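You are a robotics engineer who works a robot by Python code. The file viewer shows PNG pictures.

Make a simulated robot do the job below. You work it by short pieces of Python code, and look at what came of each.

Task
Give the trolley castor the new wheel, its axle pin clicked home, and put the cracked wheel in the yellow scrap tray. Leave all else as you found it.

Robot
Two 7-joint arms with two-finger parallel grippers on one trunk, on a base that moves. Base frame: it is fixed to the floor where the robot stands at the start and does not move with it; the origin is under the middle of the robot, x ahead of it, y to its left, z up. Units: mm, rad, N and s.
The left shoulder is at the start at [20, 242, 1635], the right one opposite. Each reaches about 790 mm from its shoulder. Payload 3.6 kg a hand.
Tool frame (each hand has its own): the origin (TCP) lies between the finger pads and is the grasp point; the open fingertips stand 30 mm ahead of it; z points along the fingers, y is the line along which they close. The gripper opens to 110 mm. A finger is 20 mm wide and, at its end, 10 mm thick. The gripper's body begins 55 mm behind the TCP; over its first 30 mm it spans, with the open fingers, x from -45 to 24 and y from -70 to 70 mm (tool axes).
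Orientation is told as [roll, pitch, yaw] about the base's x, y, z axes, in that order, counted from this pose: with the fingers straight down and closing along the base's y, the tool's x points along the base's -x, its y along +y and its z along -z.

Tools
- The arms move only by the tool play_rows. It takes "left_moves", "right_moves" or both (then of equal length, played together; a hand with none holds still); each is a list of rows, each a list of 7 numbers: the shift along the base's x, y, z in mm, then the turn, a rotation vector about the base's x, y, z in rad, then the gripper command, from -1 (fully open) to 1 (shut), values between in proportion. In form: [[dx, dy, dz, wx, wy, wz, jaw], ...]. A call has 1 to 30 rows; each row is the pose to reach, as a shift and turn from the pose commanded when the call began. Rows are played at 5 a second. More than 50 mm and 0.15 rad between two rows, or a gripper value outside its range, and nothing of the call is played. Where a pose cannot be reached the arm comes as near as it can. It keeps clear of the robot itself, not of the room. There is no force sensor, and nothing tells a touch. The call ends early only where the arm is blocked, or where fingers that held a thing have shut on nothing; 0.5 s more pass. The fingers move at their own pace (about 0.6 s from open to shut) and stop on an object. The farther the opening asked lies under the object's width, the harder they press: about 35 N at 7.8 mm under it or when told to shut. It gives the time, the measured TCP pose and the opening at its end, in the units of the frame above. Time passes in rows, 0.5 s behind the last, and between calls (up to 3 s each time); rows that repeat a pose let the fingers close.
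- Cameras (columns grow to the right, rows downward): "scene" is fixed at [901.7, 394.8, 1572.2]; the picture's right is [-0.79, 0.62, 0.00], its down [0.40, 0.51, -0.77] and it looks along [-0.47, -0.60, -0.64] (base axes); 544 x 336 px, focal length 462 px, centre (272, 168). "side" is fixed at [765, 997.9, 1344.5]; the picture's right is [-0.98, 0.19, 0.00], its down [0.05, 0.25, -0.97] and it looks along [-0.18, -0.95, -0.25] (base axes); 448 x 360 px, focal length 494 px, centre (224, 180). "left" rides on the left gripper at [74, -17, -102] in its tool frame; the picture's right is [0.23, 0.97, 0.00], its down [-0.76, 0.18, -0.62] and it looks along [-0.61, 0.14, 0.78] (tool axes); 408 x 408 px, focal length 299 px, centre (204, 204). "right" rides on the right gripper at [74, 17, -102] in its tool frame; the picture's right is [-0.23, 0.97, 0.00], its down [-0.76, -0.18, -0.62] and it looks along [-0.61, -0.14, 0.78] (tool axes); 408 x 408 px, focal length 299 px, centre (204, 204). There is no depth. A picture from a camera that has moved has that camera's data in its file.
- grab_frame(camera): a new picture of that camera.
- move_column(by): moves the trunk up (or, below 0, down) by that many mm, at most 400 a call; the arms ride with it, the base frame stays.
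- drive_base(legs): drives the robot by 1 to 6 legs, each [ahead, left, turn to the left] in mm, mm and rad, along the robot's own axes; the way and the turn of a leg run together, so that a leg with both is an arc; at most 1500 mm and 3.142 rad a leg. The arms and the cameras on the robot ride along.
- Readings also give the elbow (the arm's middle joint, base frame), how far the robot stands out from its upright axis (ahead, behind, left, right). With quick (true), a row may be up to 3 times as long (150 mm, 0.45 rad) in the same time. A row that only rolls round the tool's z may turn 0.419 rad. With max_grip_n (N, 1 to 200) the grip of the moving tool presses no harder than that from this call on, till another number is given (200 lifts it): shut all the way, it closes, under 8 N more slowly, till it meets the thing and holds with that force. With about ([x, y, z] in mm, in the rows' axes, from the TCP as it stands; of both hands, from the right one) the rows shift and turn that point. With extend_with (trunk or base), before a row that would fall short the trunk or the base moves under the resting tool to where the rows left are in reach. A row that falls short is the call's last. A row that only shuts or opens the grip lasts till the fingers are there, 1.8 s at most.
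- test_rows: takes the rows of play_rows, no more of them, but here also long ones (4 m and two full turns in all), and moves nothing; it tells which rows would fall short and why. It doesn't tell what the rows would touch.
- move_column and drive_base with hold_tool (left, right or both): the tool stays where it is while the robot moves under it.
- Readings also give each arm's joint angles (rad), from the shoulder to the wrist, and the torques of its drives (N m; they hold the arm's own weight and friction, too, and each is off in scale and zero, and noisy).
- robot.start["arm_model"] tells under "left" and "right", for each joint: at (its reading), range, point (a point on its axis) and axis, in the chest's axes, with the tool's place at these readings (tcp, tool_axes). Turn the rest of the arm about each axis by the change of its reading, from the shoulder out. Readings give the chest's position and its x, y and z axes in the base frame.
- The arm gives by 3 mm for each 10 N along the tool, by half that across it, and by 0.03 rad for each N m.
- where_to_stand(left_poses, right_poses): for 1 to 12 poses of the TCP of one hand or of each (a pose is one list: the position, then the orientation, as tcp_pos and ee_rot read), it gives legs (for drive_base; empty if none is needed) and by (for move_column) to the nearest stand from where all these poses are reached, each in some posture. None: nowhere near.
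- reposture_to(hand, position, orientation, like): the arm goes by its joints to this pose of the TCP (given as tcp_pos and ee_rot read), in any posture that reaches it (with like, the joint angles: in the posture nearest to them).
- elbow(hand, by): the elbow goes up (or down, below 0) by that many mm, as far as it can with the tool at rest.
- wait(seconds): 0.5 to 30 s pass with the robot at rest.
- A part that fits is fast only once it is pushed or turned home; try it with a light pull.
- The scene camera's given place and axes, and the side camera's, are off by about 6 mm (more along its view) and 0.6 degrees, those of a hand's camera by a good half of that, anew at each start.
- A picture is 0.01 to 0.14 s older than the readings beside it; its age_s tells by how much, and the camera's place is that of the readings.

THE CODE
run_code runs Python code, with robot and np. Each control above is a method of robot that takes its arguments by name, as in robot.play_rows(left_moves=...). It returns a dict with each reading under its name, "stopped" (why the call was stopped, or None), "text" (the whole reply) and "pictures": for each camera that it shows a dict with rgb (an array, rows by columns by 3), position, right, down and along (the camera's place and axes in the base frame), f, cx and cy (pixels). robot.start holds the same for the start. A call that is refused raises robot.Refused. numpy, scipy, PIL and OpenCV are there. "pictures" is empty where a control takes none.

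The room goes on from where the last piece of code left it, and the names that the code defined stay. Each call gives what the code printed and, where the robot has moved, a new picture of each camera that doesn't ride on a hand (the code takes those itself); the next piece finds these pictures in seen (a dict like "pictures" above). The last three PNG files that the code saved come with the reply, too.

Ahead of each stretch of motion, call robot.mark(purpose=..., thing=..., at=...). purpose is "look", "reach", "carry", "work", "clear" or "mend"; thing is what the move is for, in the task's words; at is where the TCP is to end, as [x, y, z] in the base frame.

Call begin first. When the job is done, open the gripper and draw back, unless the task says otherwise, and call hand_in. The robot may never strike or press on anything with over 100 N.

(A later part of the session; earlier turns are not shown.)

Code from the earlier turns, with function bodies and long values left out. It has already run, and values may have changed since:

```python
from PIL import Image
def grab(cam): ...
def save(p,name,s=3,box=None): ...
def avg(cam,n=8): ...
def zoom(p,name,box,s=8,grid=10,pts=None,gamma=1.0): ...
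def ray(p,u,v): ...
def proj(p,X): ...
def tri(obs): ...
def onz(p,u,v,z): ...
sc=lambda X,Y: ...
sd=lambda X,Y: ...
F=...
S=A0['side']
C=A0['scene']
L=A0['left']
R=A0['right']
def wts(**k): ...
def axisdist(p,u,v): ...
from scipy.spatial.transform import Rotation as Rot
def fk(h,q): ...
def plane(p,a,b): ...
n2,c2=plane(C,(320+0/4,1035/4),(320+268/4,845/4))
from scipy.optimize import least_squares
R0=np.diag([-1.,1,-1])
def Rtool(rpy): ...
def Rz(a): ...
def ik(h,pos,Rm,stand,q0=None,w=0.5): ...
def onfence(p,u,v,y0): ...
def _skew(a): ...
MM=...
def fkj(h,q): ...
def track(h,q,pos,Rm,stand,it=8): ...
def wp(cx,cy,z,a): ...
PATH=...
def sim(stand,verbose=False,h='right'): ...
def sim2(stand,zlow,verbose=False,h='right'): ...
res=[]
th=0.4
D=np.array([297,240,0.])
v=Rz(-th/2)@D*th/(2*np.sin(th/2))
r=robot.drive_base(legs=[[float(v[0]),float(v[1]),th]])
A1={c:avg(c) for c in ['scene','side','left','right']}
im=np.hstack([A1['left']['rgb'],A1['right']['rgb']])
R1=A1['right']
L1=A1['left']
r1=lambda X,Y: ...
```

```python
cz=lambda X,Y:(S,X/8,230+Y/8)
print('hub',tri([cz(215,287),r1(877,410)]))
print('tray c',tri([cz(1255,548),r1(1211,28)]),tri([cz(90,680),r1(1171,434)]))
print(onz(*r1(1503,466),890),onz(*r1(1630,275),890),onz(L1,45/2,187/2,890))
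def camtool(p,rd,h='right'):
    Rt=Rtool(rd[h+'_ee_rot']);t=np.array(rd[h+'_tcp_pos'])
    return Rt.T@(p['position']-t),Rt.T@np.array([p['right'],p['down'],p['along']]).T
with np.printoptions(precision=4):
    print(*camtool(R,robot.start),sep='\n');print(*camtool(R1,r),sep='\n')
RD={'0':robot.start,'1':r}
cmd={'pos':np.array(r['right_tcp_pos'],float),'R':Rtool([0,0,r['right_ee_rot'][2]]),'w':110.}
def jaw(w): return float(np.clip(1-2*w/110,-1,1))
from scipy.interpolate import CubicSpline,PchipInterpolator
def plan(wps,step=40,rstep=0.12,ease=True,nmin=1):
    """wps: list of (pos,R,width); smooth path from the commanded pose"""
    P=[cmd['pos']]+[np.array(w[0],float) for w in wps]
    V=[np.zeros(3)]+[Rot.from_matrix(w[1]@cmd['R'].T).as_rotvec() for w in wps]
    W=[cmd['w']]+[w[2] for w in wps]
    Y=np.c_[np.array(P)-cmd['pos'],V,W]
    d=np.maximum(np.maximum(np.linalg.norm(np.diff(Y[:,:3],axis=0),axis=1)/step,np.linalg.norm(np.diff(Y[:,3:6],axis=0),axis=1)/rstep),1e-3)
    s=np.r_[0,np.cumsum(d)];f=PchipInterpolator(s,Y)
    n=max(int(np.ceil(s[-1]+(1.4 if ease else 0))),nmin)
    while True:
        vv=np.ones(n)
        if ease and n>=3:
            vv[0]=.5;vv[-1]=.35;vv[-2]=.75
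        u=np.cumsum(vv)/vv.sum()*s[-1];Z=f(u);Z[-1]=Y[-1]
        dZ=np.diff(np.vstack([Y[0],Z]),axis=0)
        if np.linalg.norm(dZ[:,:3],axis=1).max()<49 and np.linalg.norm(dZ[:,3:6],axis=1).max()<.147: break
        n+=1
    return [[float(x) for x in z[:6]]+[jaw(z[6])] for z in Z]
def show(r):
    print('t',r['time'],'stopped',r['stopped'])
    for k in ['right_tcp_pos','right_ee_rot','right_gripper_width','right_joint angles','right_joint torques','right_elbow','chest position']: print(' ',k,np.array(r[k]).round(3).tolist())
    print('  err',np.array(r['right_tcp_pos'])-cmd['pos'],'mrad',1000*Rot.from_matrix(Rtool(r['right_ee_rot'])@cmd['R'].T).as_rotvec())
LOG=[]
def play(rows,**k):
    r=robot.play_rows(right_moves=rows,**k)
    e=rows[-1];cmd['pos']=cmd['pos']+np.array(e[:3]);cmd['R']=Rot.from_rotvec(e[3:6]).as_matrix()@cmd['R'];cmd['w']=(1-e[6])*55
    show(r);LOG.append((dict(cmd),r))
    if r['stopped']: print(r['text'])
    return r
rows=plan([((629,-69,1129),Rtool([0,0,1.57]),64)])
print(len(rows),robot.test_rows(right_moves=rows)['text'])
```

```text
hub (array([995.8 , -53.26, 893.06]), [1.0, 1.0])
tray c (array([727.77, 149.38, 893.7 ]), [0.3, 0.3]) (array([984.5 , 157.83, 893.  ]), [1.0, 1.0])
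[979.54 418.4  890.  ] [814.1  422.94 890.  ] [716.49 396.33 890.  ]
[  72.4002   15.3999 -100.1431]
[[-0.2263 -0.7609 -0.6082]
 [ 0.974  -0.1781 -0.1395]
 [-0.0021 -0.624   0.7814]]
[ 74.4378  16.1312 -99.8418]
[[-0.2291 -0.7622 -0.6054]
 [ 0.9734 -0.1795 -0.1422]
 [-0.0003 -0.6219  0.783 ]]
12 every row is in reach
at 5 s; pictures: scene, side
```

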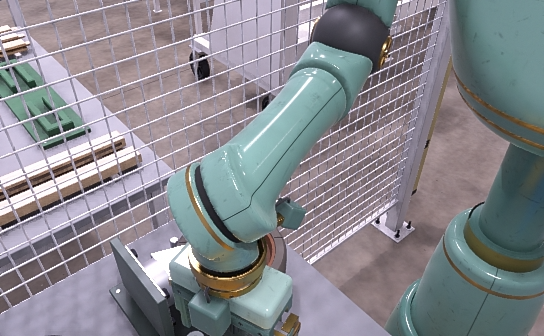

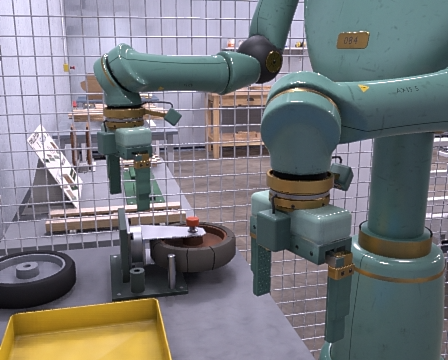

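```python
robot.mark(purpose="reach",thing="axle pin",at=[629,-69,981])
r=play(rows)
PIC={'0':R,'1':R1};CMD={}
def snap(name,r,others=True):
    PIC[name]=avg('right');RD[name]=r;CMD[name]=dict(cmd)
    if others:
        PIC[name+'sc']=avg('scene');PIC[name+'sd']=avg('side')
    print('cam in tool',camtool(PIC[name],r)[0],'vs cmd',cmd['R'].T@(PIC[name]['position']-cmd['pos']))
snap('2',r)
zoom(PIC['2'],'a.png',(0,0,408,300),4,20)
```

```text
t 7.8 stopped None
  right_tcp_pos [625.8, -71.7, 1128.1]
  right_ee_rot [-0.003, 0.002, 1.569]
  right_gripper_width 63.1
  right_joint angles [-0.565, 0.642, 0.098, 1.899, 1.075, -1.581, -0.586]
  right_joint torques [1.81, 7.54, 3.03, 5.18, -0.09, -0.05, 0.07]
  right_elbow [378.1, -191.2, 1410.3]
  chest position [297.4, 242.3, 1635.5]
  err [-3.2 -2.7 -0.9] mrad [-2. -3. -1.]
cam in tool [ 74.23  15.87 -99.4 ] vs cmd [ 76.72  19.44 -98.6 ]
at 8 s; pictures: scene, side, a.png
```

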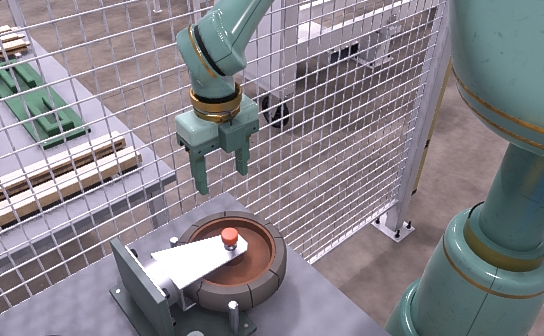

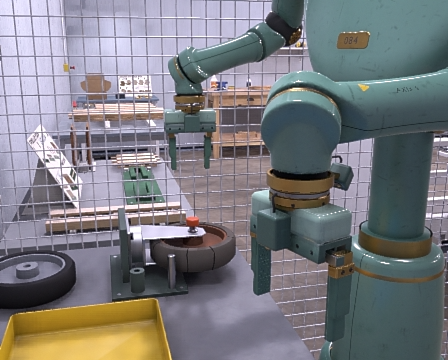

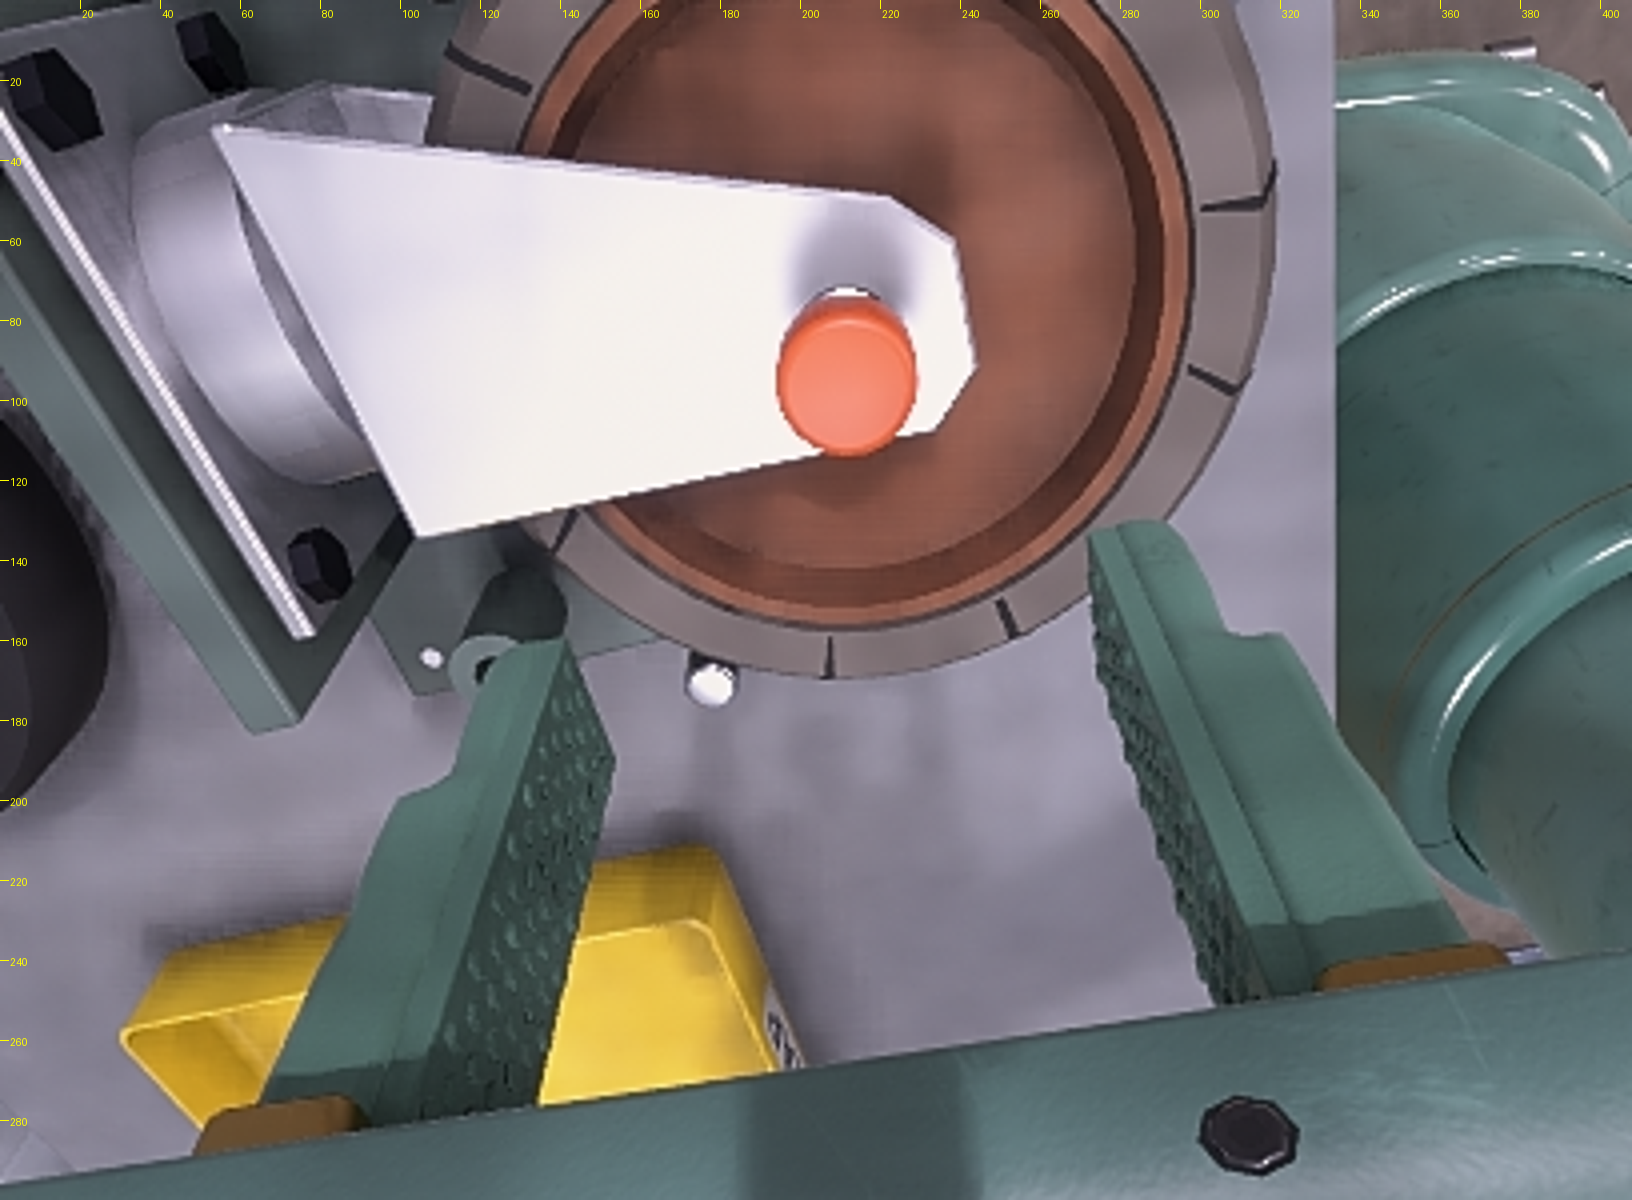

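```python
P2=PIC['2']
zoom(P2,'a.png',(90,120,200,200),12,10)
zoom(P2,'b.png',(180,40,310,170),10,10)
im=Image.new('RGB',(1500,900))
zoom(PIC['2sc'],'t1.png',(180,135,260,205),10,10);zoom(PIC['2sd'],'t2.png',(160,115,222,180),11,10)
im.paste(Image.open('t1.png'),(0,0));im.paste(Image.open('t2.png'),(810,0))
import os;os.remove('t1.png');os.remove('t2.png');im.save('c.png')
print(tri([sc(1037,298),sd(975,233),(P2,846/4,386/4)]))
```

```text
(array([628.73, -65.38, 976.59]), [5.6, 4.6, 6.1])
at 8 s; pictures: a.png, b.png, c.png
```

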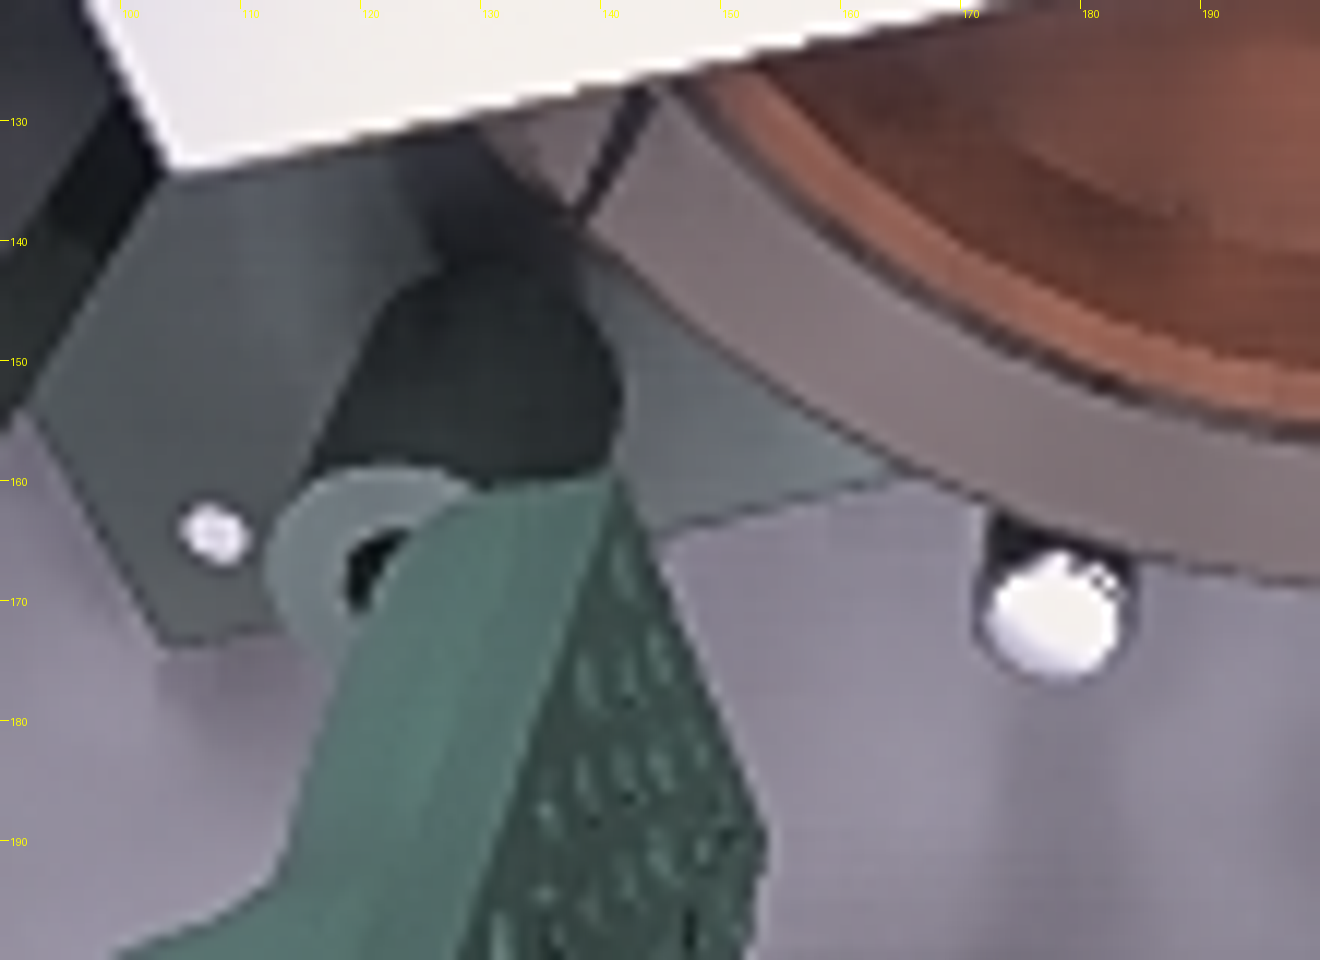

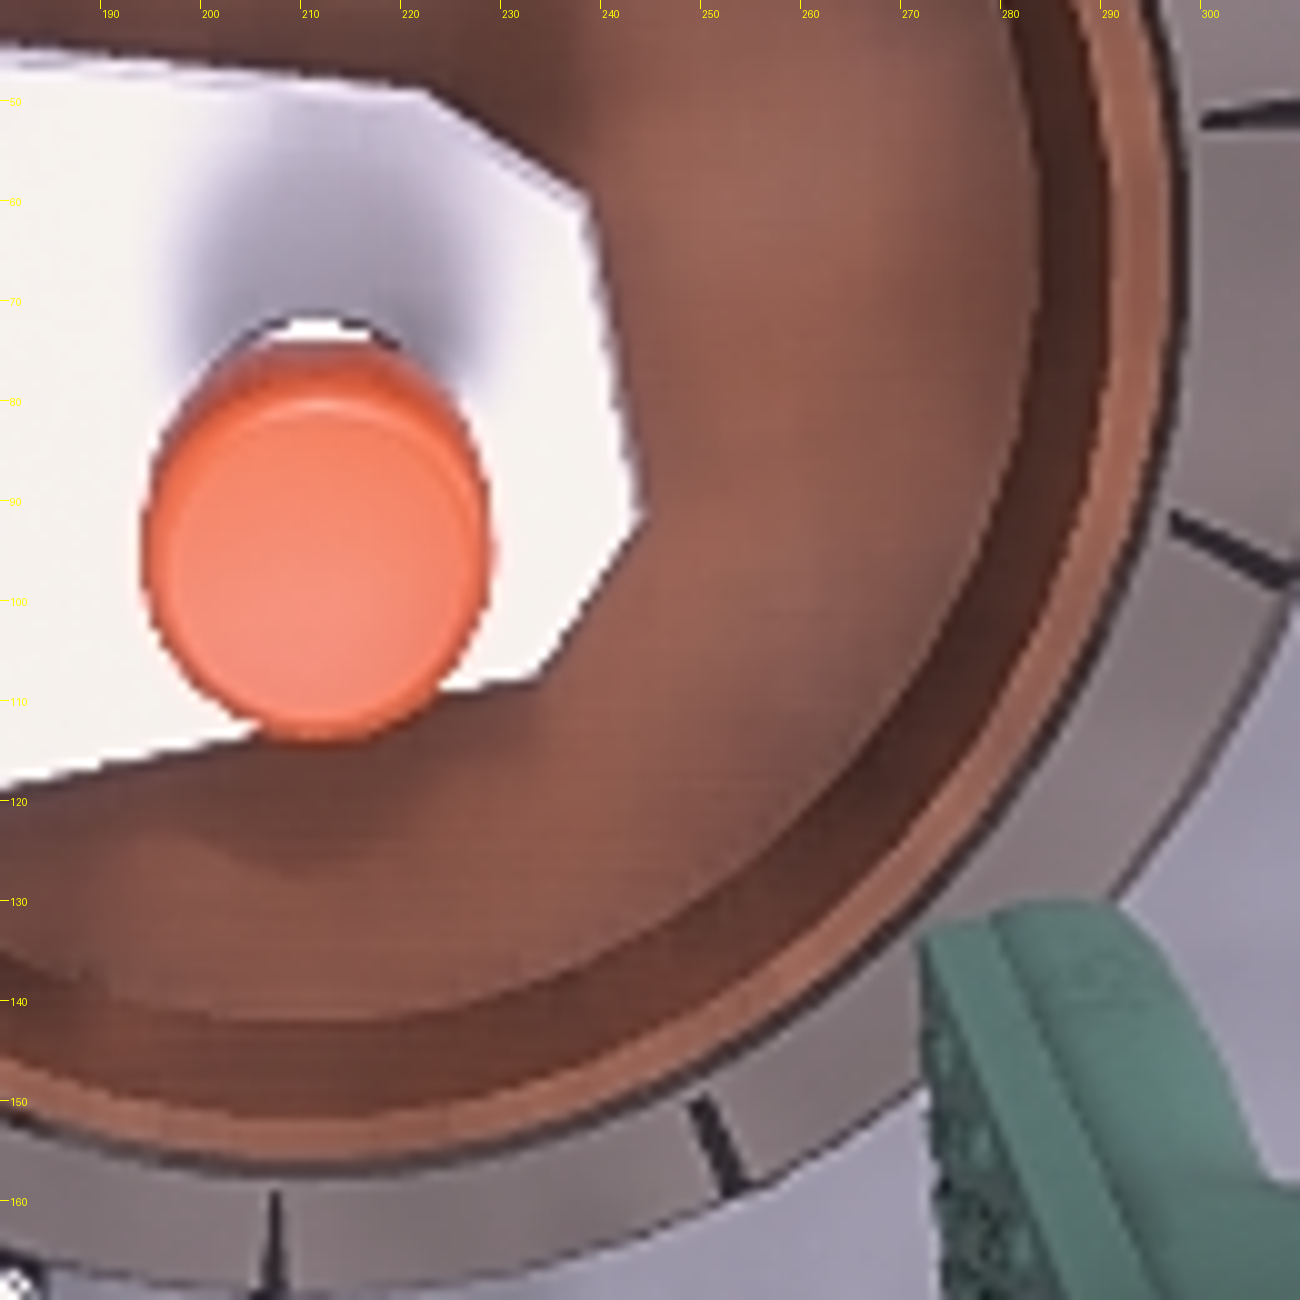

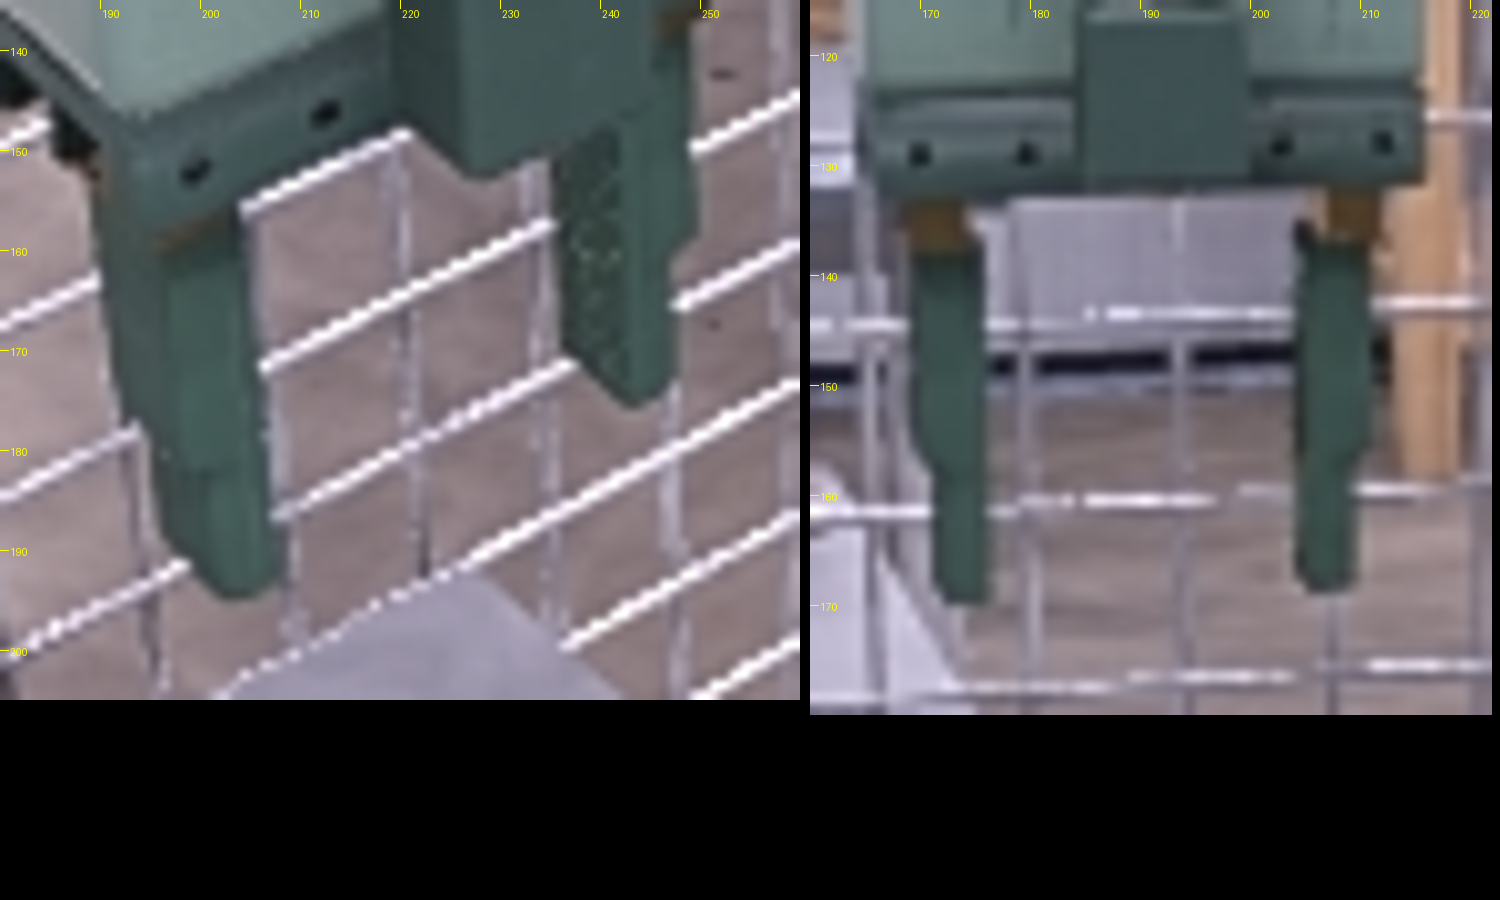

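```python
OBS=[] # (view, feature, u, v, sigma)
for k,o in F.items():
    if k in('plate_top_far_back',): continue
    sg=1.0 if k in('post_far','holder','fork_far_back') else .5
    OBS.append(('scene',k,o[0][1],o[0][2],sg));OBS.append(('side',k,o[1][1],o[1][2],1.0 if k in('post_far','fork_far_back') else .4))
OBS+=[('side','screw_nb',*sd(241,992)[1:],.3),('1','screw_nb',564/6,375/6,.3),('2','screw_nb',90+214/12,120+535/12,.3),
('side','base_nb',*sd(172,1043)[1:],.5),('1','base_nb',652/6,459/6,.5),('2','base_nb',90+163/12,120+650/12,.5),
('1','holder',393.5/6,166/6,.3),('2','holder',123.3,168.2,.8),
('side','newhub',*cz(215,287)[1:],.3),('1','newhub',186/6,1233/6,.3),
('2','knobtop',211.7,97.3,.6),('2','post_near',90+1055/12,120+620/12,.6),
('2','fork_near_back',90+172/12,120+175/12,.5),('2','fork_far_back',213/4,132/4,.7),('2','fork_tip_near',243.7,91.8,.5),
('2','plate_top_near_back',254/4,735/4,.6),
('side','trayA',*cz(1255,548)[1:],1),('1','trayA',*r1(1211,28)[1:],1.5),('2','trayA',703/4,922/4,1),
('side','trayB',*cz(90,680)[1:],1),('1','trayB',*r1(1171,434)[1:],1),('2','trayB',124/4,1034/4,1),
('scene','tablecorner',225.7,191.7,.7),('0','tablecorner',806/4,518/4,1),
('0','tipR',260+724/7,100+882/7,.7),('2','tipR',222.3,49.8,.7),
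('scene','crackA',100+1180/8,196+705/8,.5),('2','crackA',207.5,159,.5),('scene','crackB',100+1352/8,196+588/8,.5),('2','crackB',249.6,149.6,.5),('side','crackB',*sd(1143,512)[1:],.5),
('scene','crackC',100+1395/8,196+331/8,.5),('2','crackC',297,92,.5),('scene','crackD',100+1312/8,196+238/8,.7),('2','crackD',300,52.2,.5),
('scene','crackE',100+698/8,196+373/8,.5),('2','crackE',531/4,90/4,.6)]
# tool-fixed observations: (view, pose name, tool point fn)
TOBS=[('0','0',(1,1,110),323.1,122.4,.6),('0','0',(-1,1,110),322.3,158.9,.8),('0','0',(1,-1,110),97.5,167.8,.6),('0','0',(-1,-1,110),113.2,197.5,.6),
('2','2',(1,-1,63.1),141.1,159.3,.6),('2','2',(-1,-1,63.1),153.9,189.3,.6),('2','2',(1,1,63.1),271.8,133.7,.6),
('scene','2',(-1,1,63.1),242.8,175.8,.5),('scene','2',(-1,-1,63.1),208.2,193.6,.7),
('side','2',(-1,-1,63.1),160+(990-810)/11,115+604/11,.4),('side','2',(-1,1,63.1),160+(1297-810)/11,115+594/11,.4)]
def camM(p): return np.array([p['right'],p['down'],p['along']]).T
def orth(M): return Rot.from_matrix(M).as_matrix()
rv=lambda v:Rot.from_rotvec(v).as_matrix()
def mkcam(pos,M,p): return dict(position=pos,right=M[:,0],down=M[:,1],along=M[:,2],f=p['f'],cx=p['cx'],cy=p['cy'],rgb=p['rgb'])
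def given():
    ks=[k for k in RD if k in PIC]
    ct=[camtool(PIC[k],RD[k]) for k in ks]
    return np.mean([c[0] for c in ct],0),orth(np.mean([c[1] for c in ct],0))
def pose_meas(k):
    gt,gR=given();p=PIC[k];Rb=orth(camM(p))@gR.T;Ra=Rtool(RD[k]['right_ee_rot']);Rm=orth((Ra+Rb)/2)
    return (np.array(RD[k]['right_tcp_pos'])+p['position']-Rm@gt)/2,Rm
def BA(verbose=True):
    global CAM,PT,POSE,HE
    feats=sorted({o[1] for o in OBS});views=sorted({o[0] for o in OBS if o[0] not in('scene','side')}|{o[1] for o in TOBS})
    gt,gR=given();pm={k:pose_meas(k) for k in views}
    base={'scene':C,'side':S};X0=[]
    for f in feats: X0.append(tri([(base.get(o[0]) or PIC[o[0]],o[2],o[3]) for o in OBS if o[1]==f])[0])
    nv=len(views)
    def unpack(x):
        cams={};poses={}
        for i,k in enumerate(['scene','side']):
            cams[k]=mkcam(base[k]['position']+x[6*i:6*i+3],rv(x[6*i+3:6*i+6]/1000)@orth(camM(base[k])),base[k])
        he=(gt+x[12:15],rv(x[15:18]/1000)@gR)
        for i,k in enumerate(views):
            d=x[20+6*i:26+6*i];t=pm[k][0]+d[:3];Rm=rv(d[3:]/1000)@pm[k][1];poses[k]=(t,Rm)
            cams[k]=mkcam(t+Rm@he[0],Rm@he[1],PIC[k])
        return cams,poses,he,dict(zip(feats,x[20+6*nv:].reshape(-1,3)))
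    def f(x):
        cams,poses,he,pts=unpack(x);res=[]
        for v,k,u,w,s in OBS: res+=list((proj(cams[v],pts[k])-(u,w))/s)
        for v,k,(sx,sy,wd),u,w,s in TOBS:
            res+=list((proj(cams[v],poses[k][0]+poses[k][1]@np.array([sx*(9.5+x[18]),sy*(wd/2+x[19]),30]))-(u,w))/s)
        res+=list(x[0:3]/6)+list(x[3:6]/8)+list(x[6:9]/6)+list(x[9:12]/8)+list(x[12:15]/3)+list(x[15:18]/5)+[x[18],x[19]/.3]
        for i,k in enumerate(views):
            m=2.5 if k=='1' else 1;d=x[20+6*i:26+6*i];res+=list(d[:3]/.5/m)+list(d[3:]/1.3/m)
        return np.array(res)
    s=least_squares(f,np.r_[np.zeros(20+6*nv),np.ravel(X0)],loss='soft_l1',f_scale=2)
    CAM,POSE,HE,PT=unpack(s.x);sdv=np.sqrt(np.diag(np.linalg.inv(s.jac.T@s.jac)))
    if verbose:
        print('rms',np.sqrt(np.mean(s.fun**2)));print('cams',s.x[:12],'\nhand',s.x[12:20],'sd',sdv[12:20],HE[0])
        for i,k in enumerate(views): print(k,POSE[k][0],s.x[20+6*i:26+6*i])
        for i,k in enumerate(feats): print(k,PT[k],sdv[20+6*nv+3*i:23+6*nv+3*i])
        for o,e in zip(OBS+TOBS,s.fun[:2*len(OBS+TOBS)].reshape(-1,2)):
            if np.abs(e).max()>2: print('big',o,e)
BA()
```

```text
rms 0.7049375514427324
cams [ 2.3   1.    2.53  2.88  9.12 -7.52 -5.3   3.62  2.78 -6.48 -2.9  -2.61] 
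hand [  2.75  -1.21  -1.2    0.85   2.61 -12.03   0.18   0.76] sd [0.69 0.57 0.75 3.12 3.72 2.59 0.16 0.25] [  76.44   14.59 -100.99]
0 [ 404.   -249.71 1129.77] [-0.08  0.53  0.18  0.55 -0.19  1.02]
1 [ 764.95  162.59 1129.71] [-1.3  -0.98  0.33 -1.82  1.67 -0.05]
2 [ 626.1   -72.32 1127.65] [ 0.29 -0.37 -0.28 -0.18 -0.37 -0.29]
base_far_back [ 818.31 -181.67  859.09] [1.34 3.11 2.75]
base_nb [808.42  51.43 858.03] [1.18 1.24 1.78]
base_near_front [651.18  45.64 858.9 ] [1.23 1.81 1.95]
crackA [644.58  12.85 941.12] [0.88 0.97 1.42]
crackB [598.23  11.24 941.33] [0.89 0.94 1.26]
crackC [546.62 -39.44 941.22] [0.99 0.9  1.63]
crackD [543.14 -73.73 941.11] [1.04 0.91 2.09]
crackE [ 677.66 -126.62  940.91] [0.85 0.89 1.72]
fork_far_back [ 742.07 -134.68  950.24] [1.1  0.96 1.91]
fork_near_back [739.21 -41.69 949.55] [0.86 0.9  1.25]
fork_tip_near [596.31 -53.47 949.87] [0.81 0.84 1.32]
holder [755.31  24.06 904.68] [0.98 1.14 1.52]
knobtop [624.14 -65.71 981.74] [0.74 0.78 1.14]
newhub [987.15 -47.17 905.06] [1.73 1.78 2.14]
plate_top_near_back [786.23 -14.36 983.43] [0.97 0.97 1.2 ]
post_far [ 691.47 -144.51  944.13] [2.27 5.05 4.23]
post_near [682.56  25.89 933.62] [0.9  1.03 1.27]
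screw_far_back [ 806.47 -170.26  859.41] [1.31 2.99 2.67]
screw_nb [794.59  36.07 860.68] [1.08 1.16 1.61]
screw_near_front [663.53  30.98 860.51] [1.21 1.84 1.96]
tablecorner [ 495.98 -276.74  851.33] [1.67 1.77 3.03]
tipR [609.48 -95.62 963.29] [0.9  0.98 2.32]
trayA [722.66 146.   899.87] [1.35 1.59 2.08]
trayB [976.54 157.3  899.26] [2.1  1.85 2.35]
big ('scene', 'holder', 195.625, 336.625, 1.0) [-0.52  2.63]
big ('0', 'tipR', 363.42857142857144, 226.0, 0.7) [ 4.55 -0.58]
big ('side', '2', (-1, 1, 63.1), 204.27272727272728, 169.0, 0.4) [ 2.04 -1.29]
at 8 s; pictures: none, as the robot has not moved
```

```python
OBS=[o for o in OBS if not(o[1]=='tipR' and o[0]=='2') and not(o[0]=='scene' and o[1]=='holder')]+[('2','tipR',237.9,61.5,.7)]
robot.mark(purpose="reach",thing="axle pin",at=[624,-66,987])
r=robot.move_column(by=-125,hold_tool='left')
cmd['pos']=cmd['pos']+[0,0,-125]
print(r['text'])
snap('3',r)
zoom(PIC['3'],'a.png',(0,0,408,300),4,20)
zoom(PIC['3'],'b.png',(130,80,300,210),9,10)
```

```text
time: 9.3
left_tcp_pos: [588.7, 530.5, 1096.4]
left_ee_rot: [0.002, 0.0, 0.389]
left_gripper_width: 110.1
left_joint angles: [0.152, -0.089, -0.171, 1.543, 0.661, -2.112, 0.899]
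left_joint torques: [12.14, -1.98, -0.67, 4.2, -0.05, 0.07, -0.08]
left_elbow: [309.0, 471.5, 1275.9]
left hand out of reach, approached as far as the arm can: row 1
right_tcp_pos: [627.2, -70.7, 1072.8]
right_ee_rot: [-0.003, 0.002, 1.567]
right_gripper_width: 63.1
right_joint angles: [-0.565, 0.641, 0.105, 1.906, 1.079, -1.592, -0.583]
right_joint torques: [1.55, 6.73, 2.91, 5.03, -0.21, 0.22, -0.03]
right_elbow: [380.0, -192.0, 1353.8]
trunk travel left (down, up): [-692.0, 71.0]
robot x, y, heading: [296.2, 243.1, 0.387]
stands out: [439.0, 302.0, 300.0, 502.0]
chest position: [297.7, 242.0, 1579.3]
chest axes: [[0.9249, 0.3801, -0.0015], [-0.3801, 0.9249, 0.0001], [0.0014, 0.0004, 1.0]]
cam in tool [  73.96   15.52 -101.2 ] vs cmd [  75.41   17.84 -170.1 ]
at 9 s; pictures: scene, side, a.png, b.png
```

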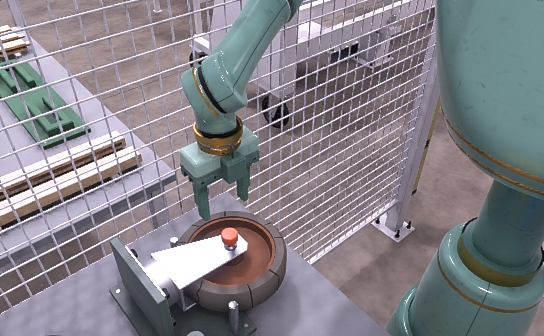

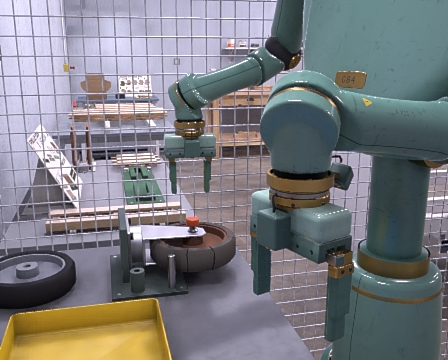

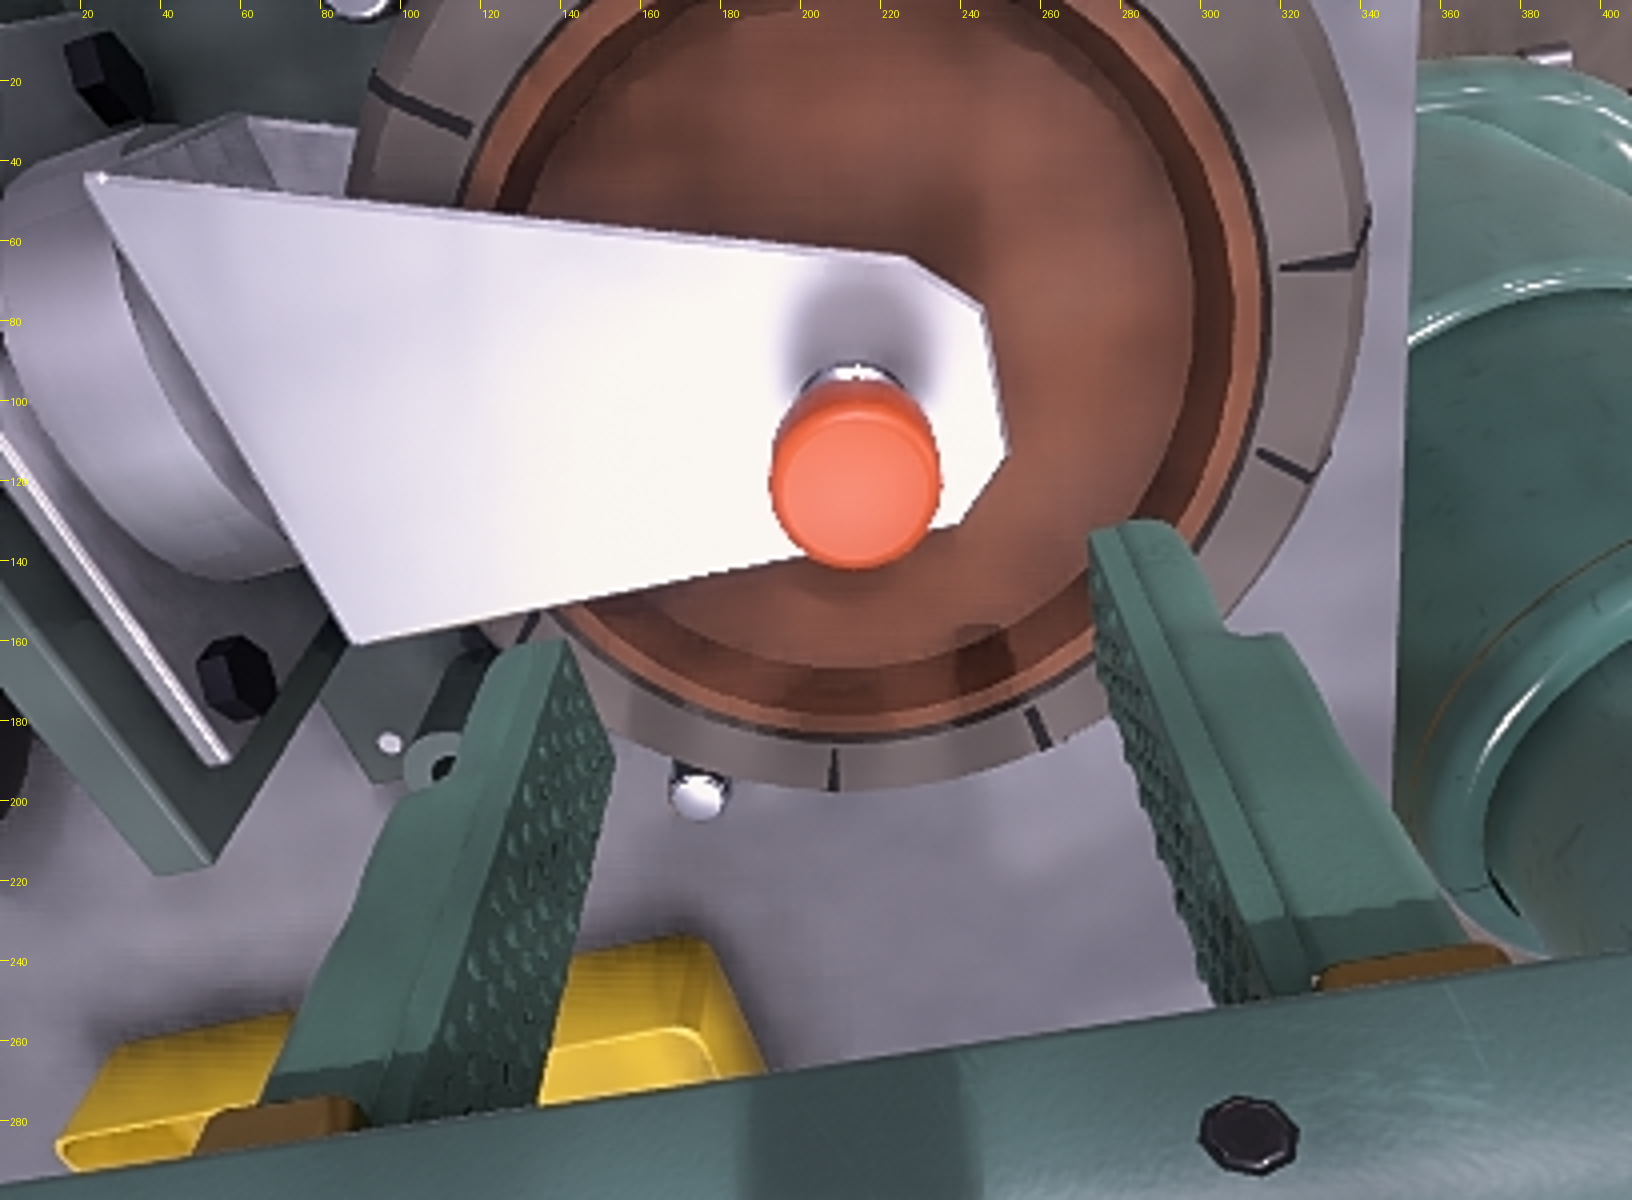

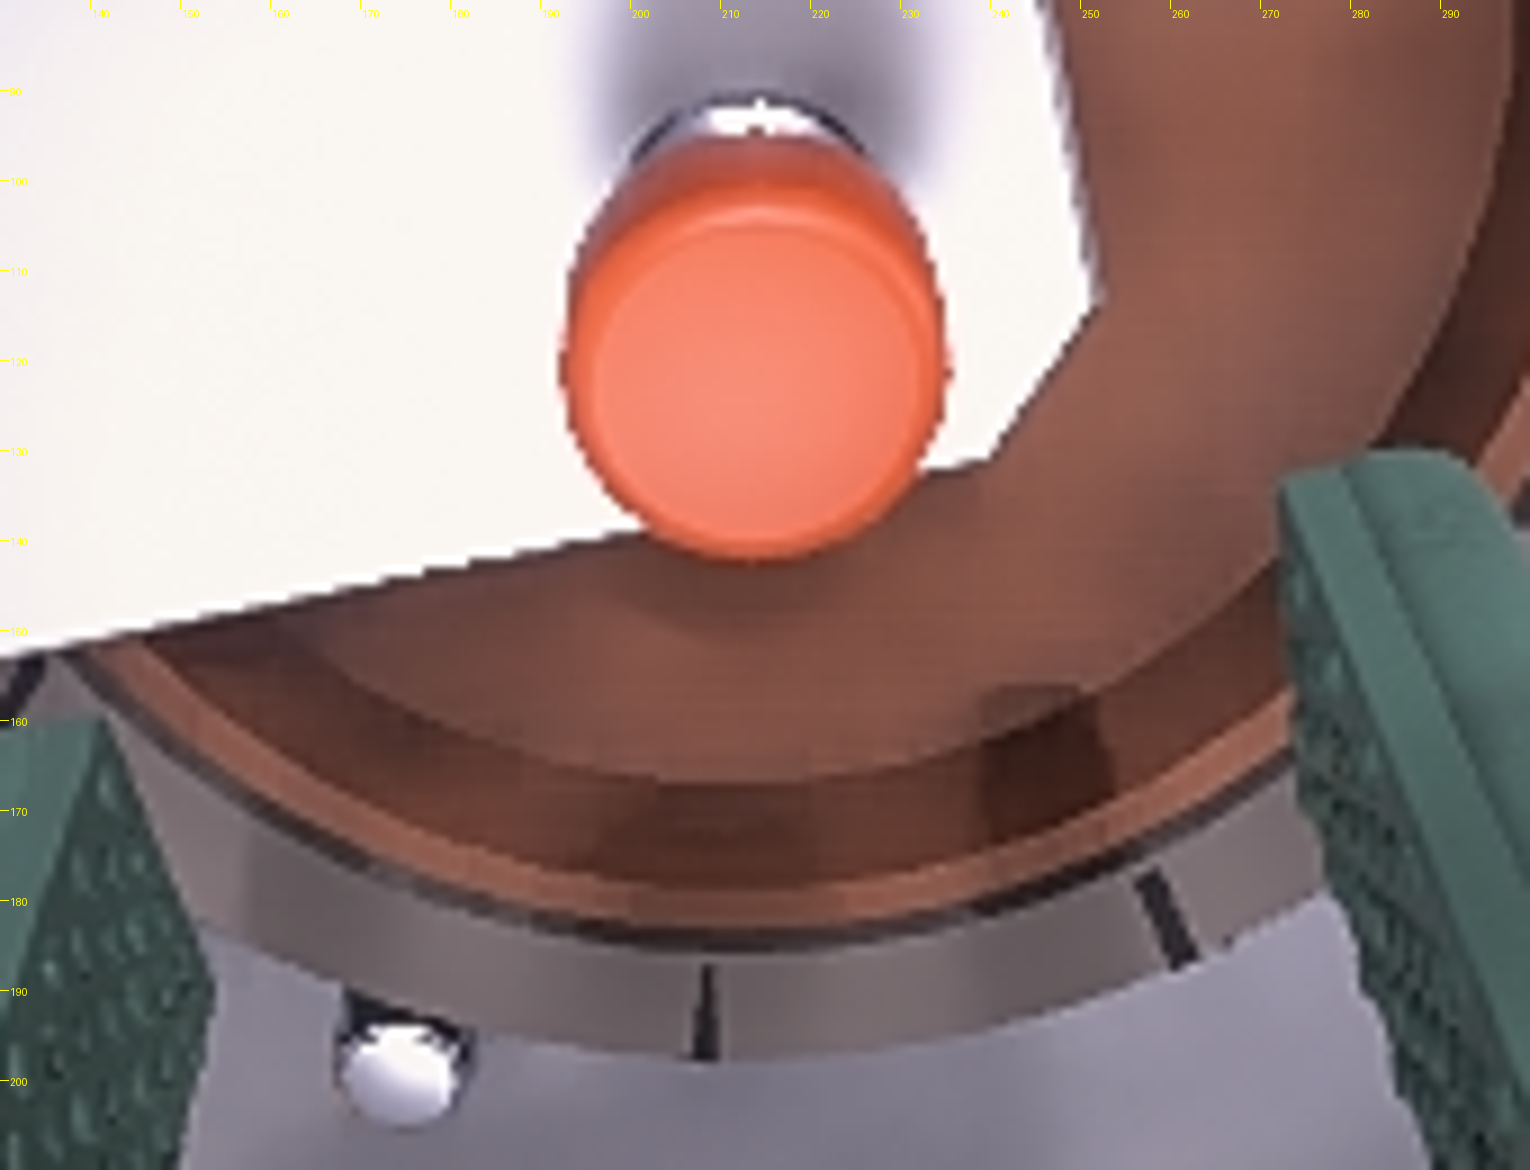

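```python
cmd['pos']=np.array([626.4,-71.6,1072.2]);CMD['3']=dict(cmd)
r=robot.move_column(by=-66)
cmd['pos']=cmd['pos']+[0,0,-66]
show(r);print(r['left_tcp_pos'])
snap('4',r)
zoom(PIC['4'],'a.png',(0,0,408,300),4,20)
zoom(PIC['4'],'b.png',(130,80,300,240),9,10)
```

```text
t 10.7 stopped None
  right_tcp_pos [628.0, -70.0, 1006.3]
  right_ee_rot [-0.003, 0.004, 1.567]
  right_gripper_width 63.1
  right_joint angles [-0.468, 1.114, -0.361, 1.906, 1.086, -1.175, -0.298]
  right_joint torques [3.95, 9.52, 3.39, 3.83, -0.05, 0.17, -0.03]
  right_elbow [474.6, -244.7, 1369.6]
  chest position [299.6, 242.0, 1513.7]
  err [1.6 1.6 0.1] mrad [-4.01 -2.99 -2.99]
[589.4, 531.7, 1029.6]
cam in tool [  74.97   16.61 -101.25] vs cmd [  72.91   15.54 -101.6 ]
at 11 s; pictures: scene, side, a.png, b.png
```

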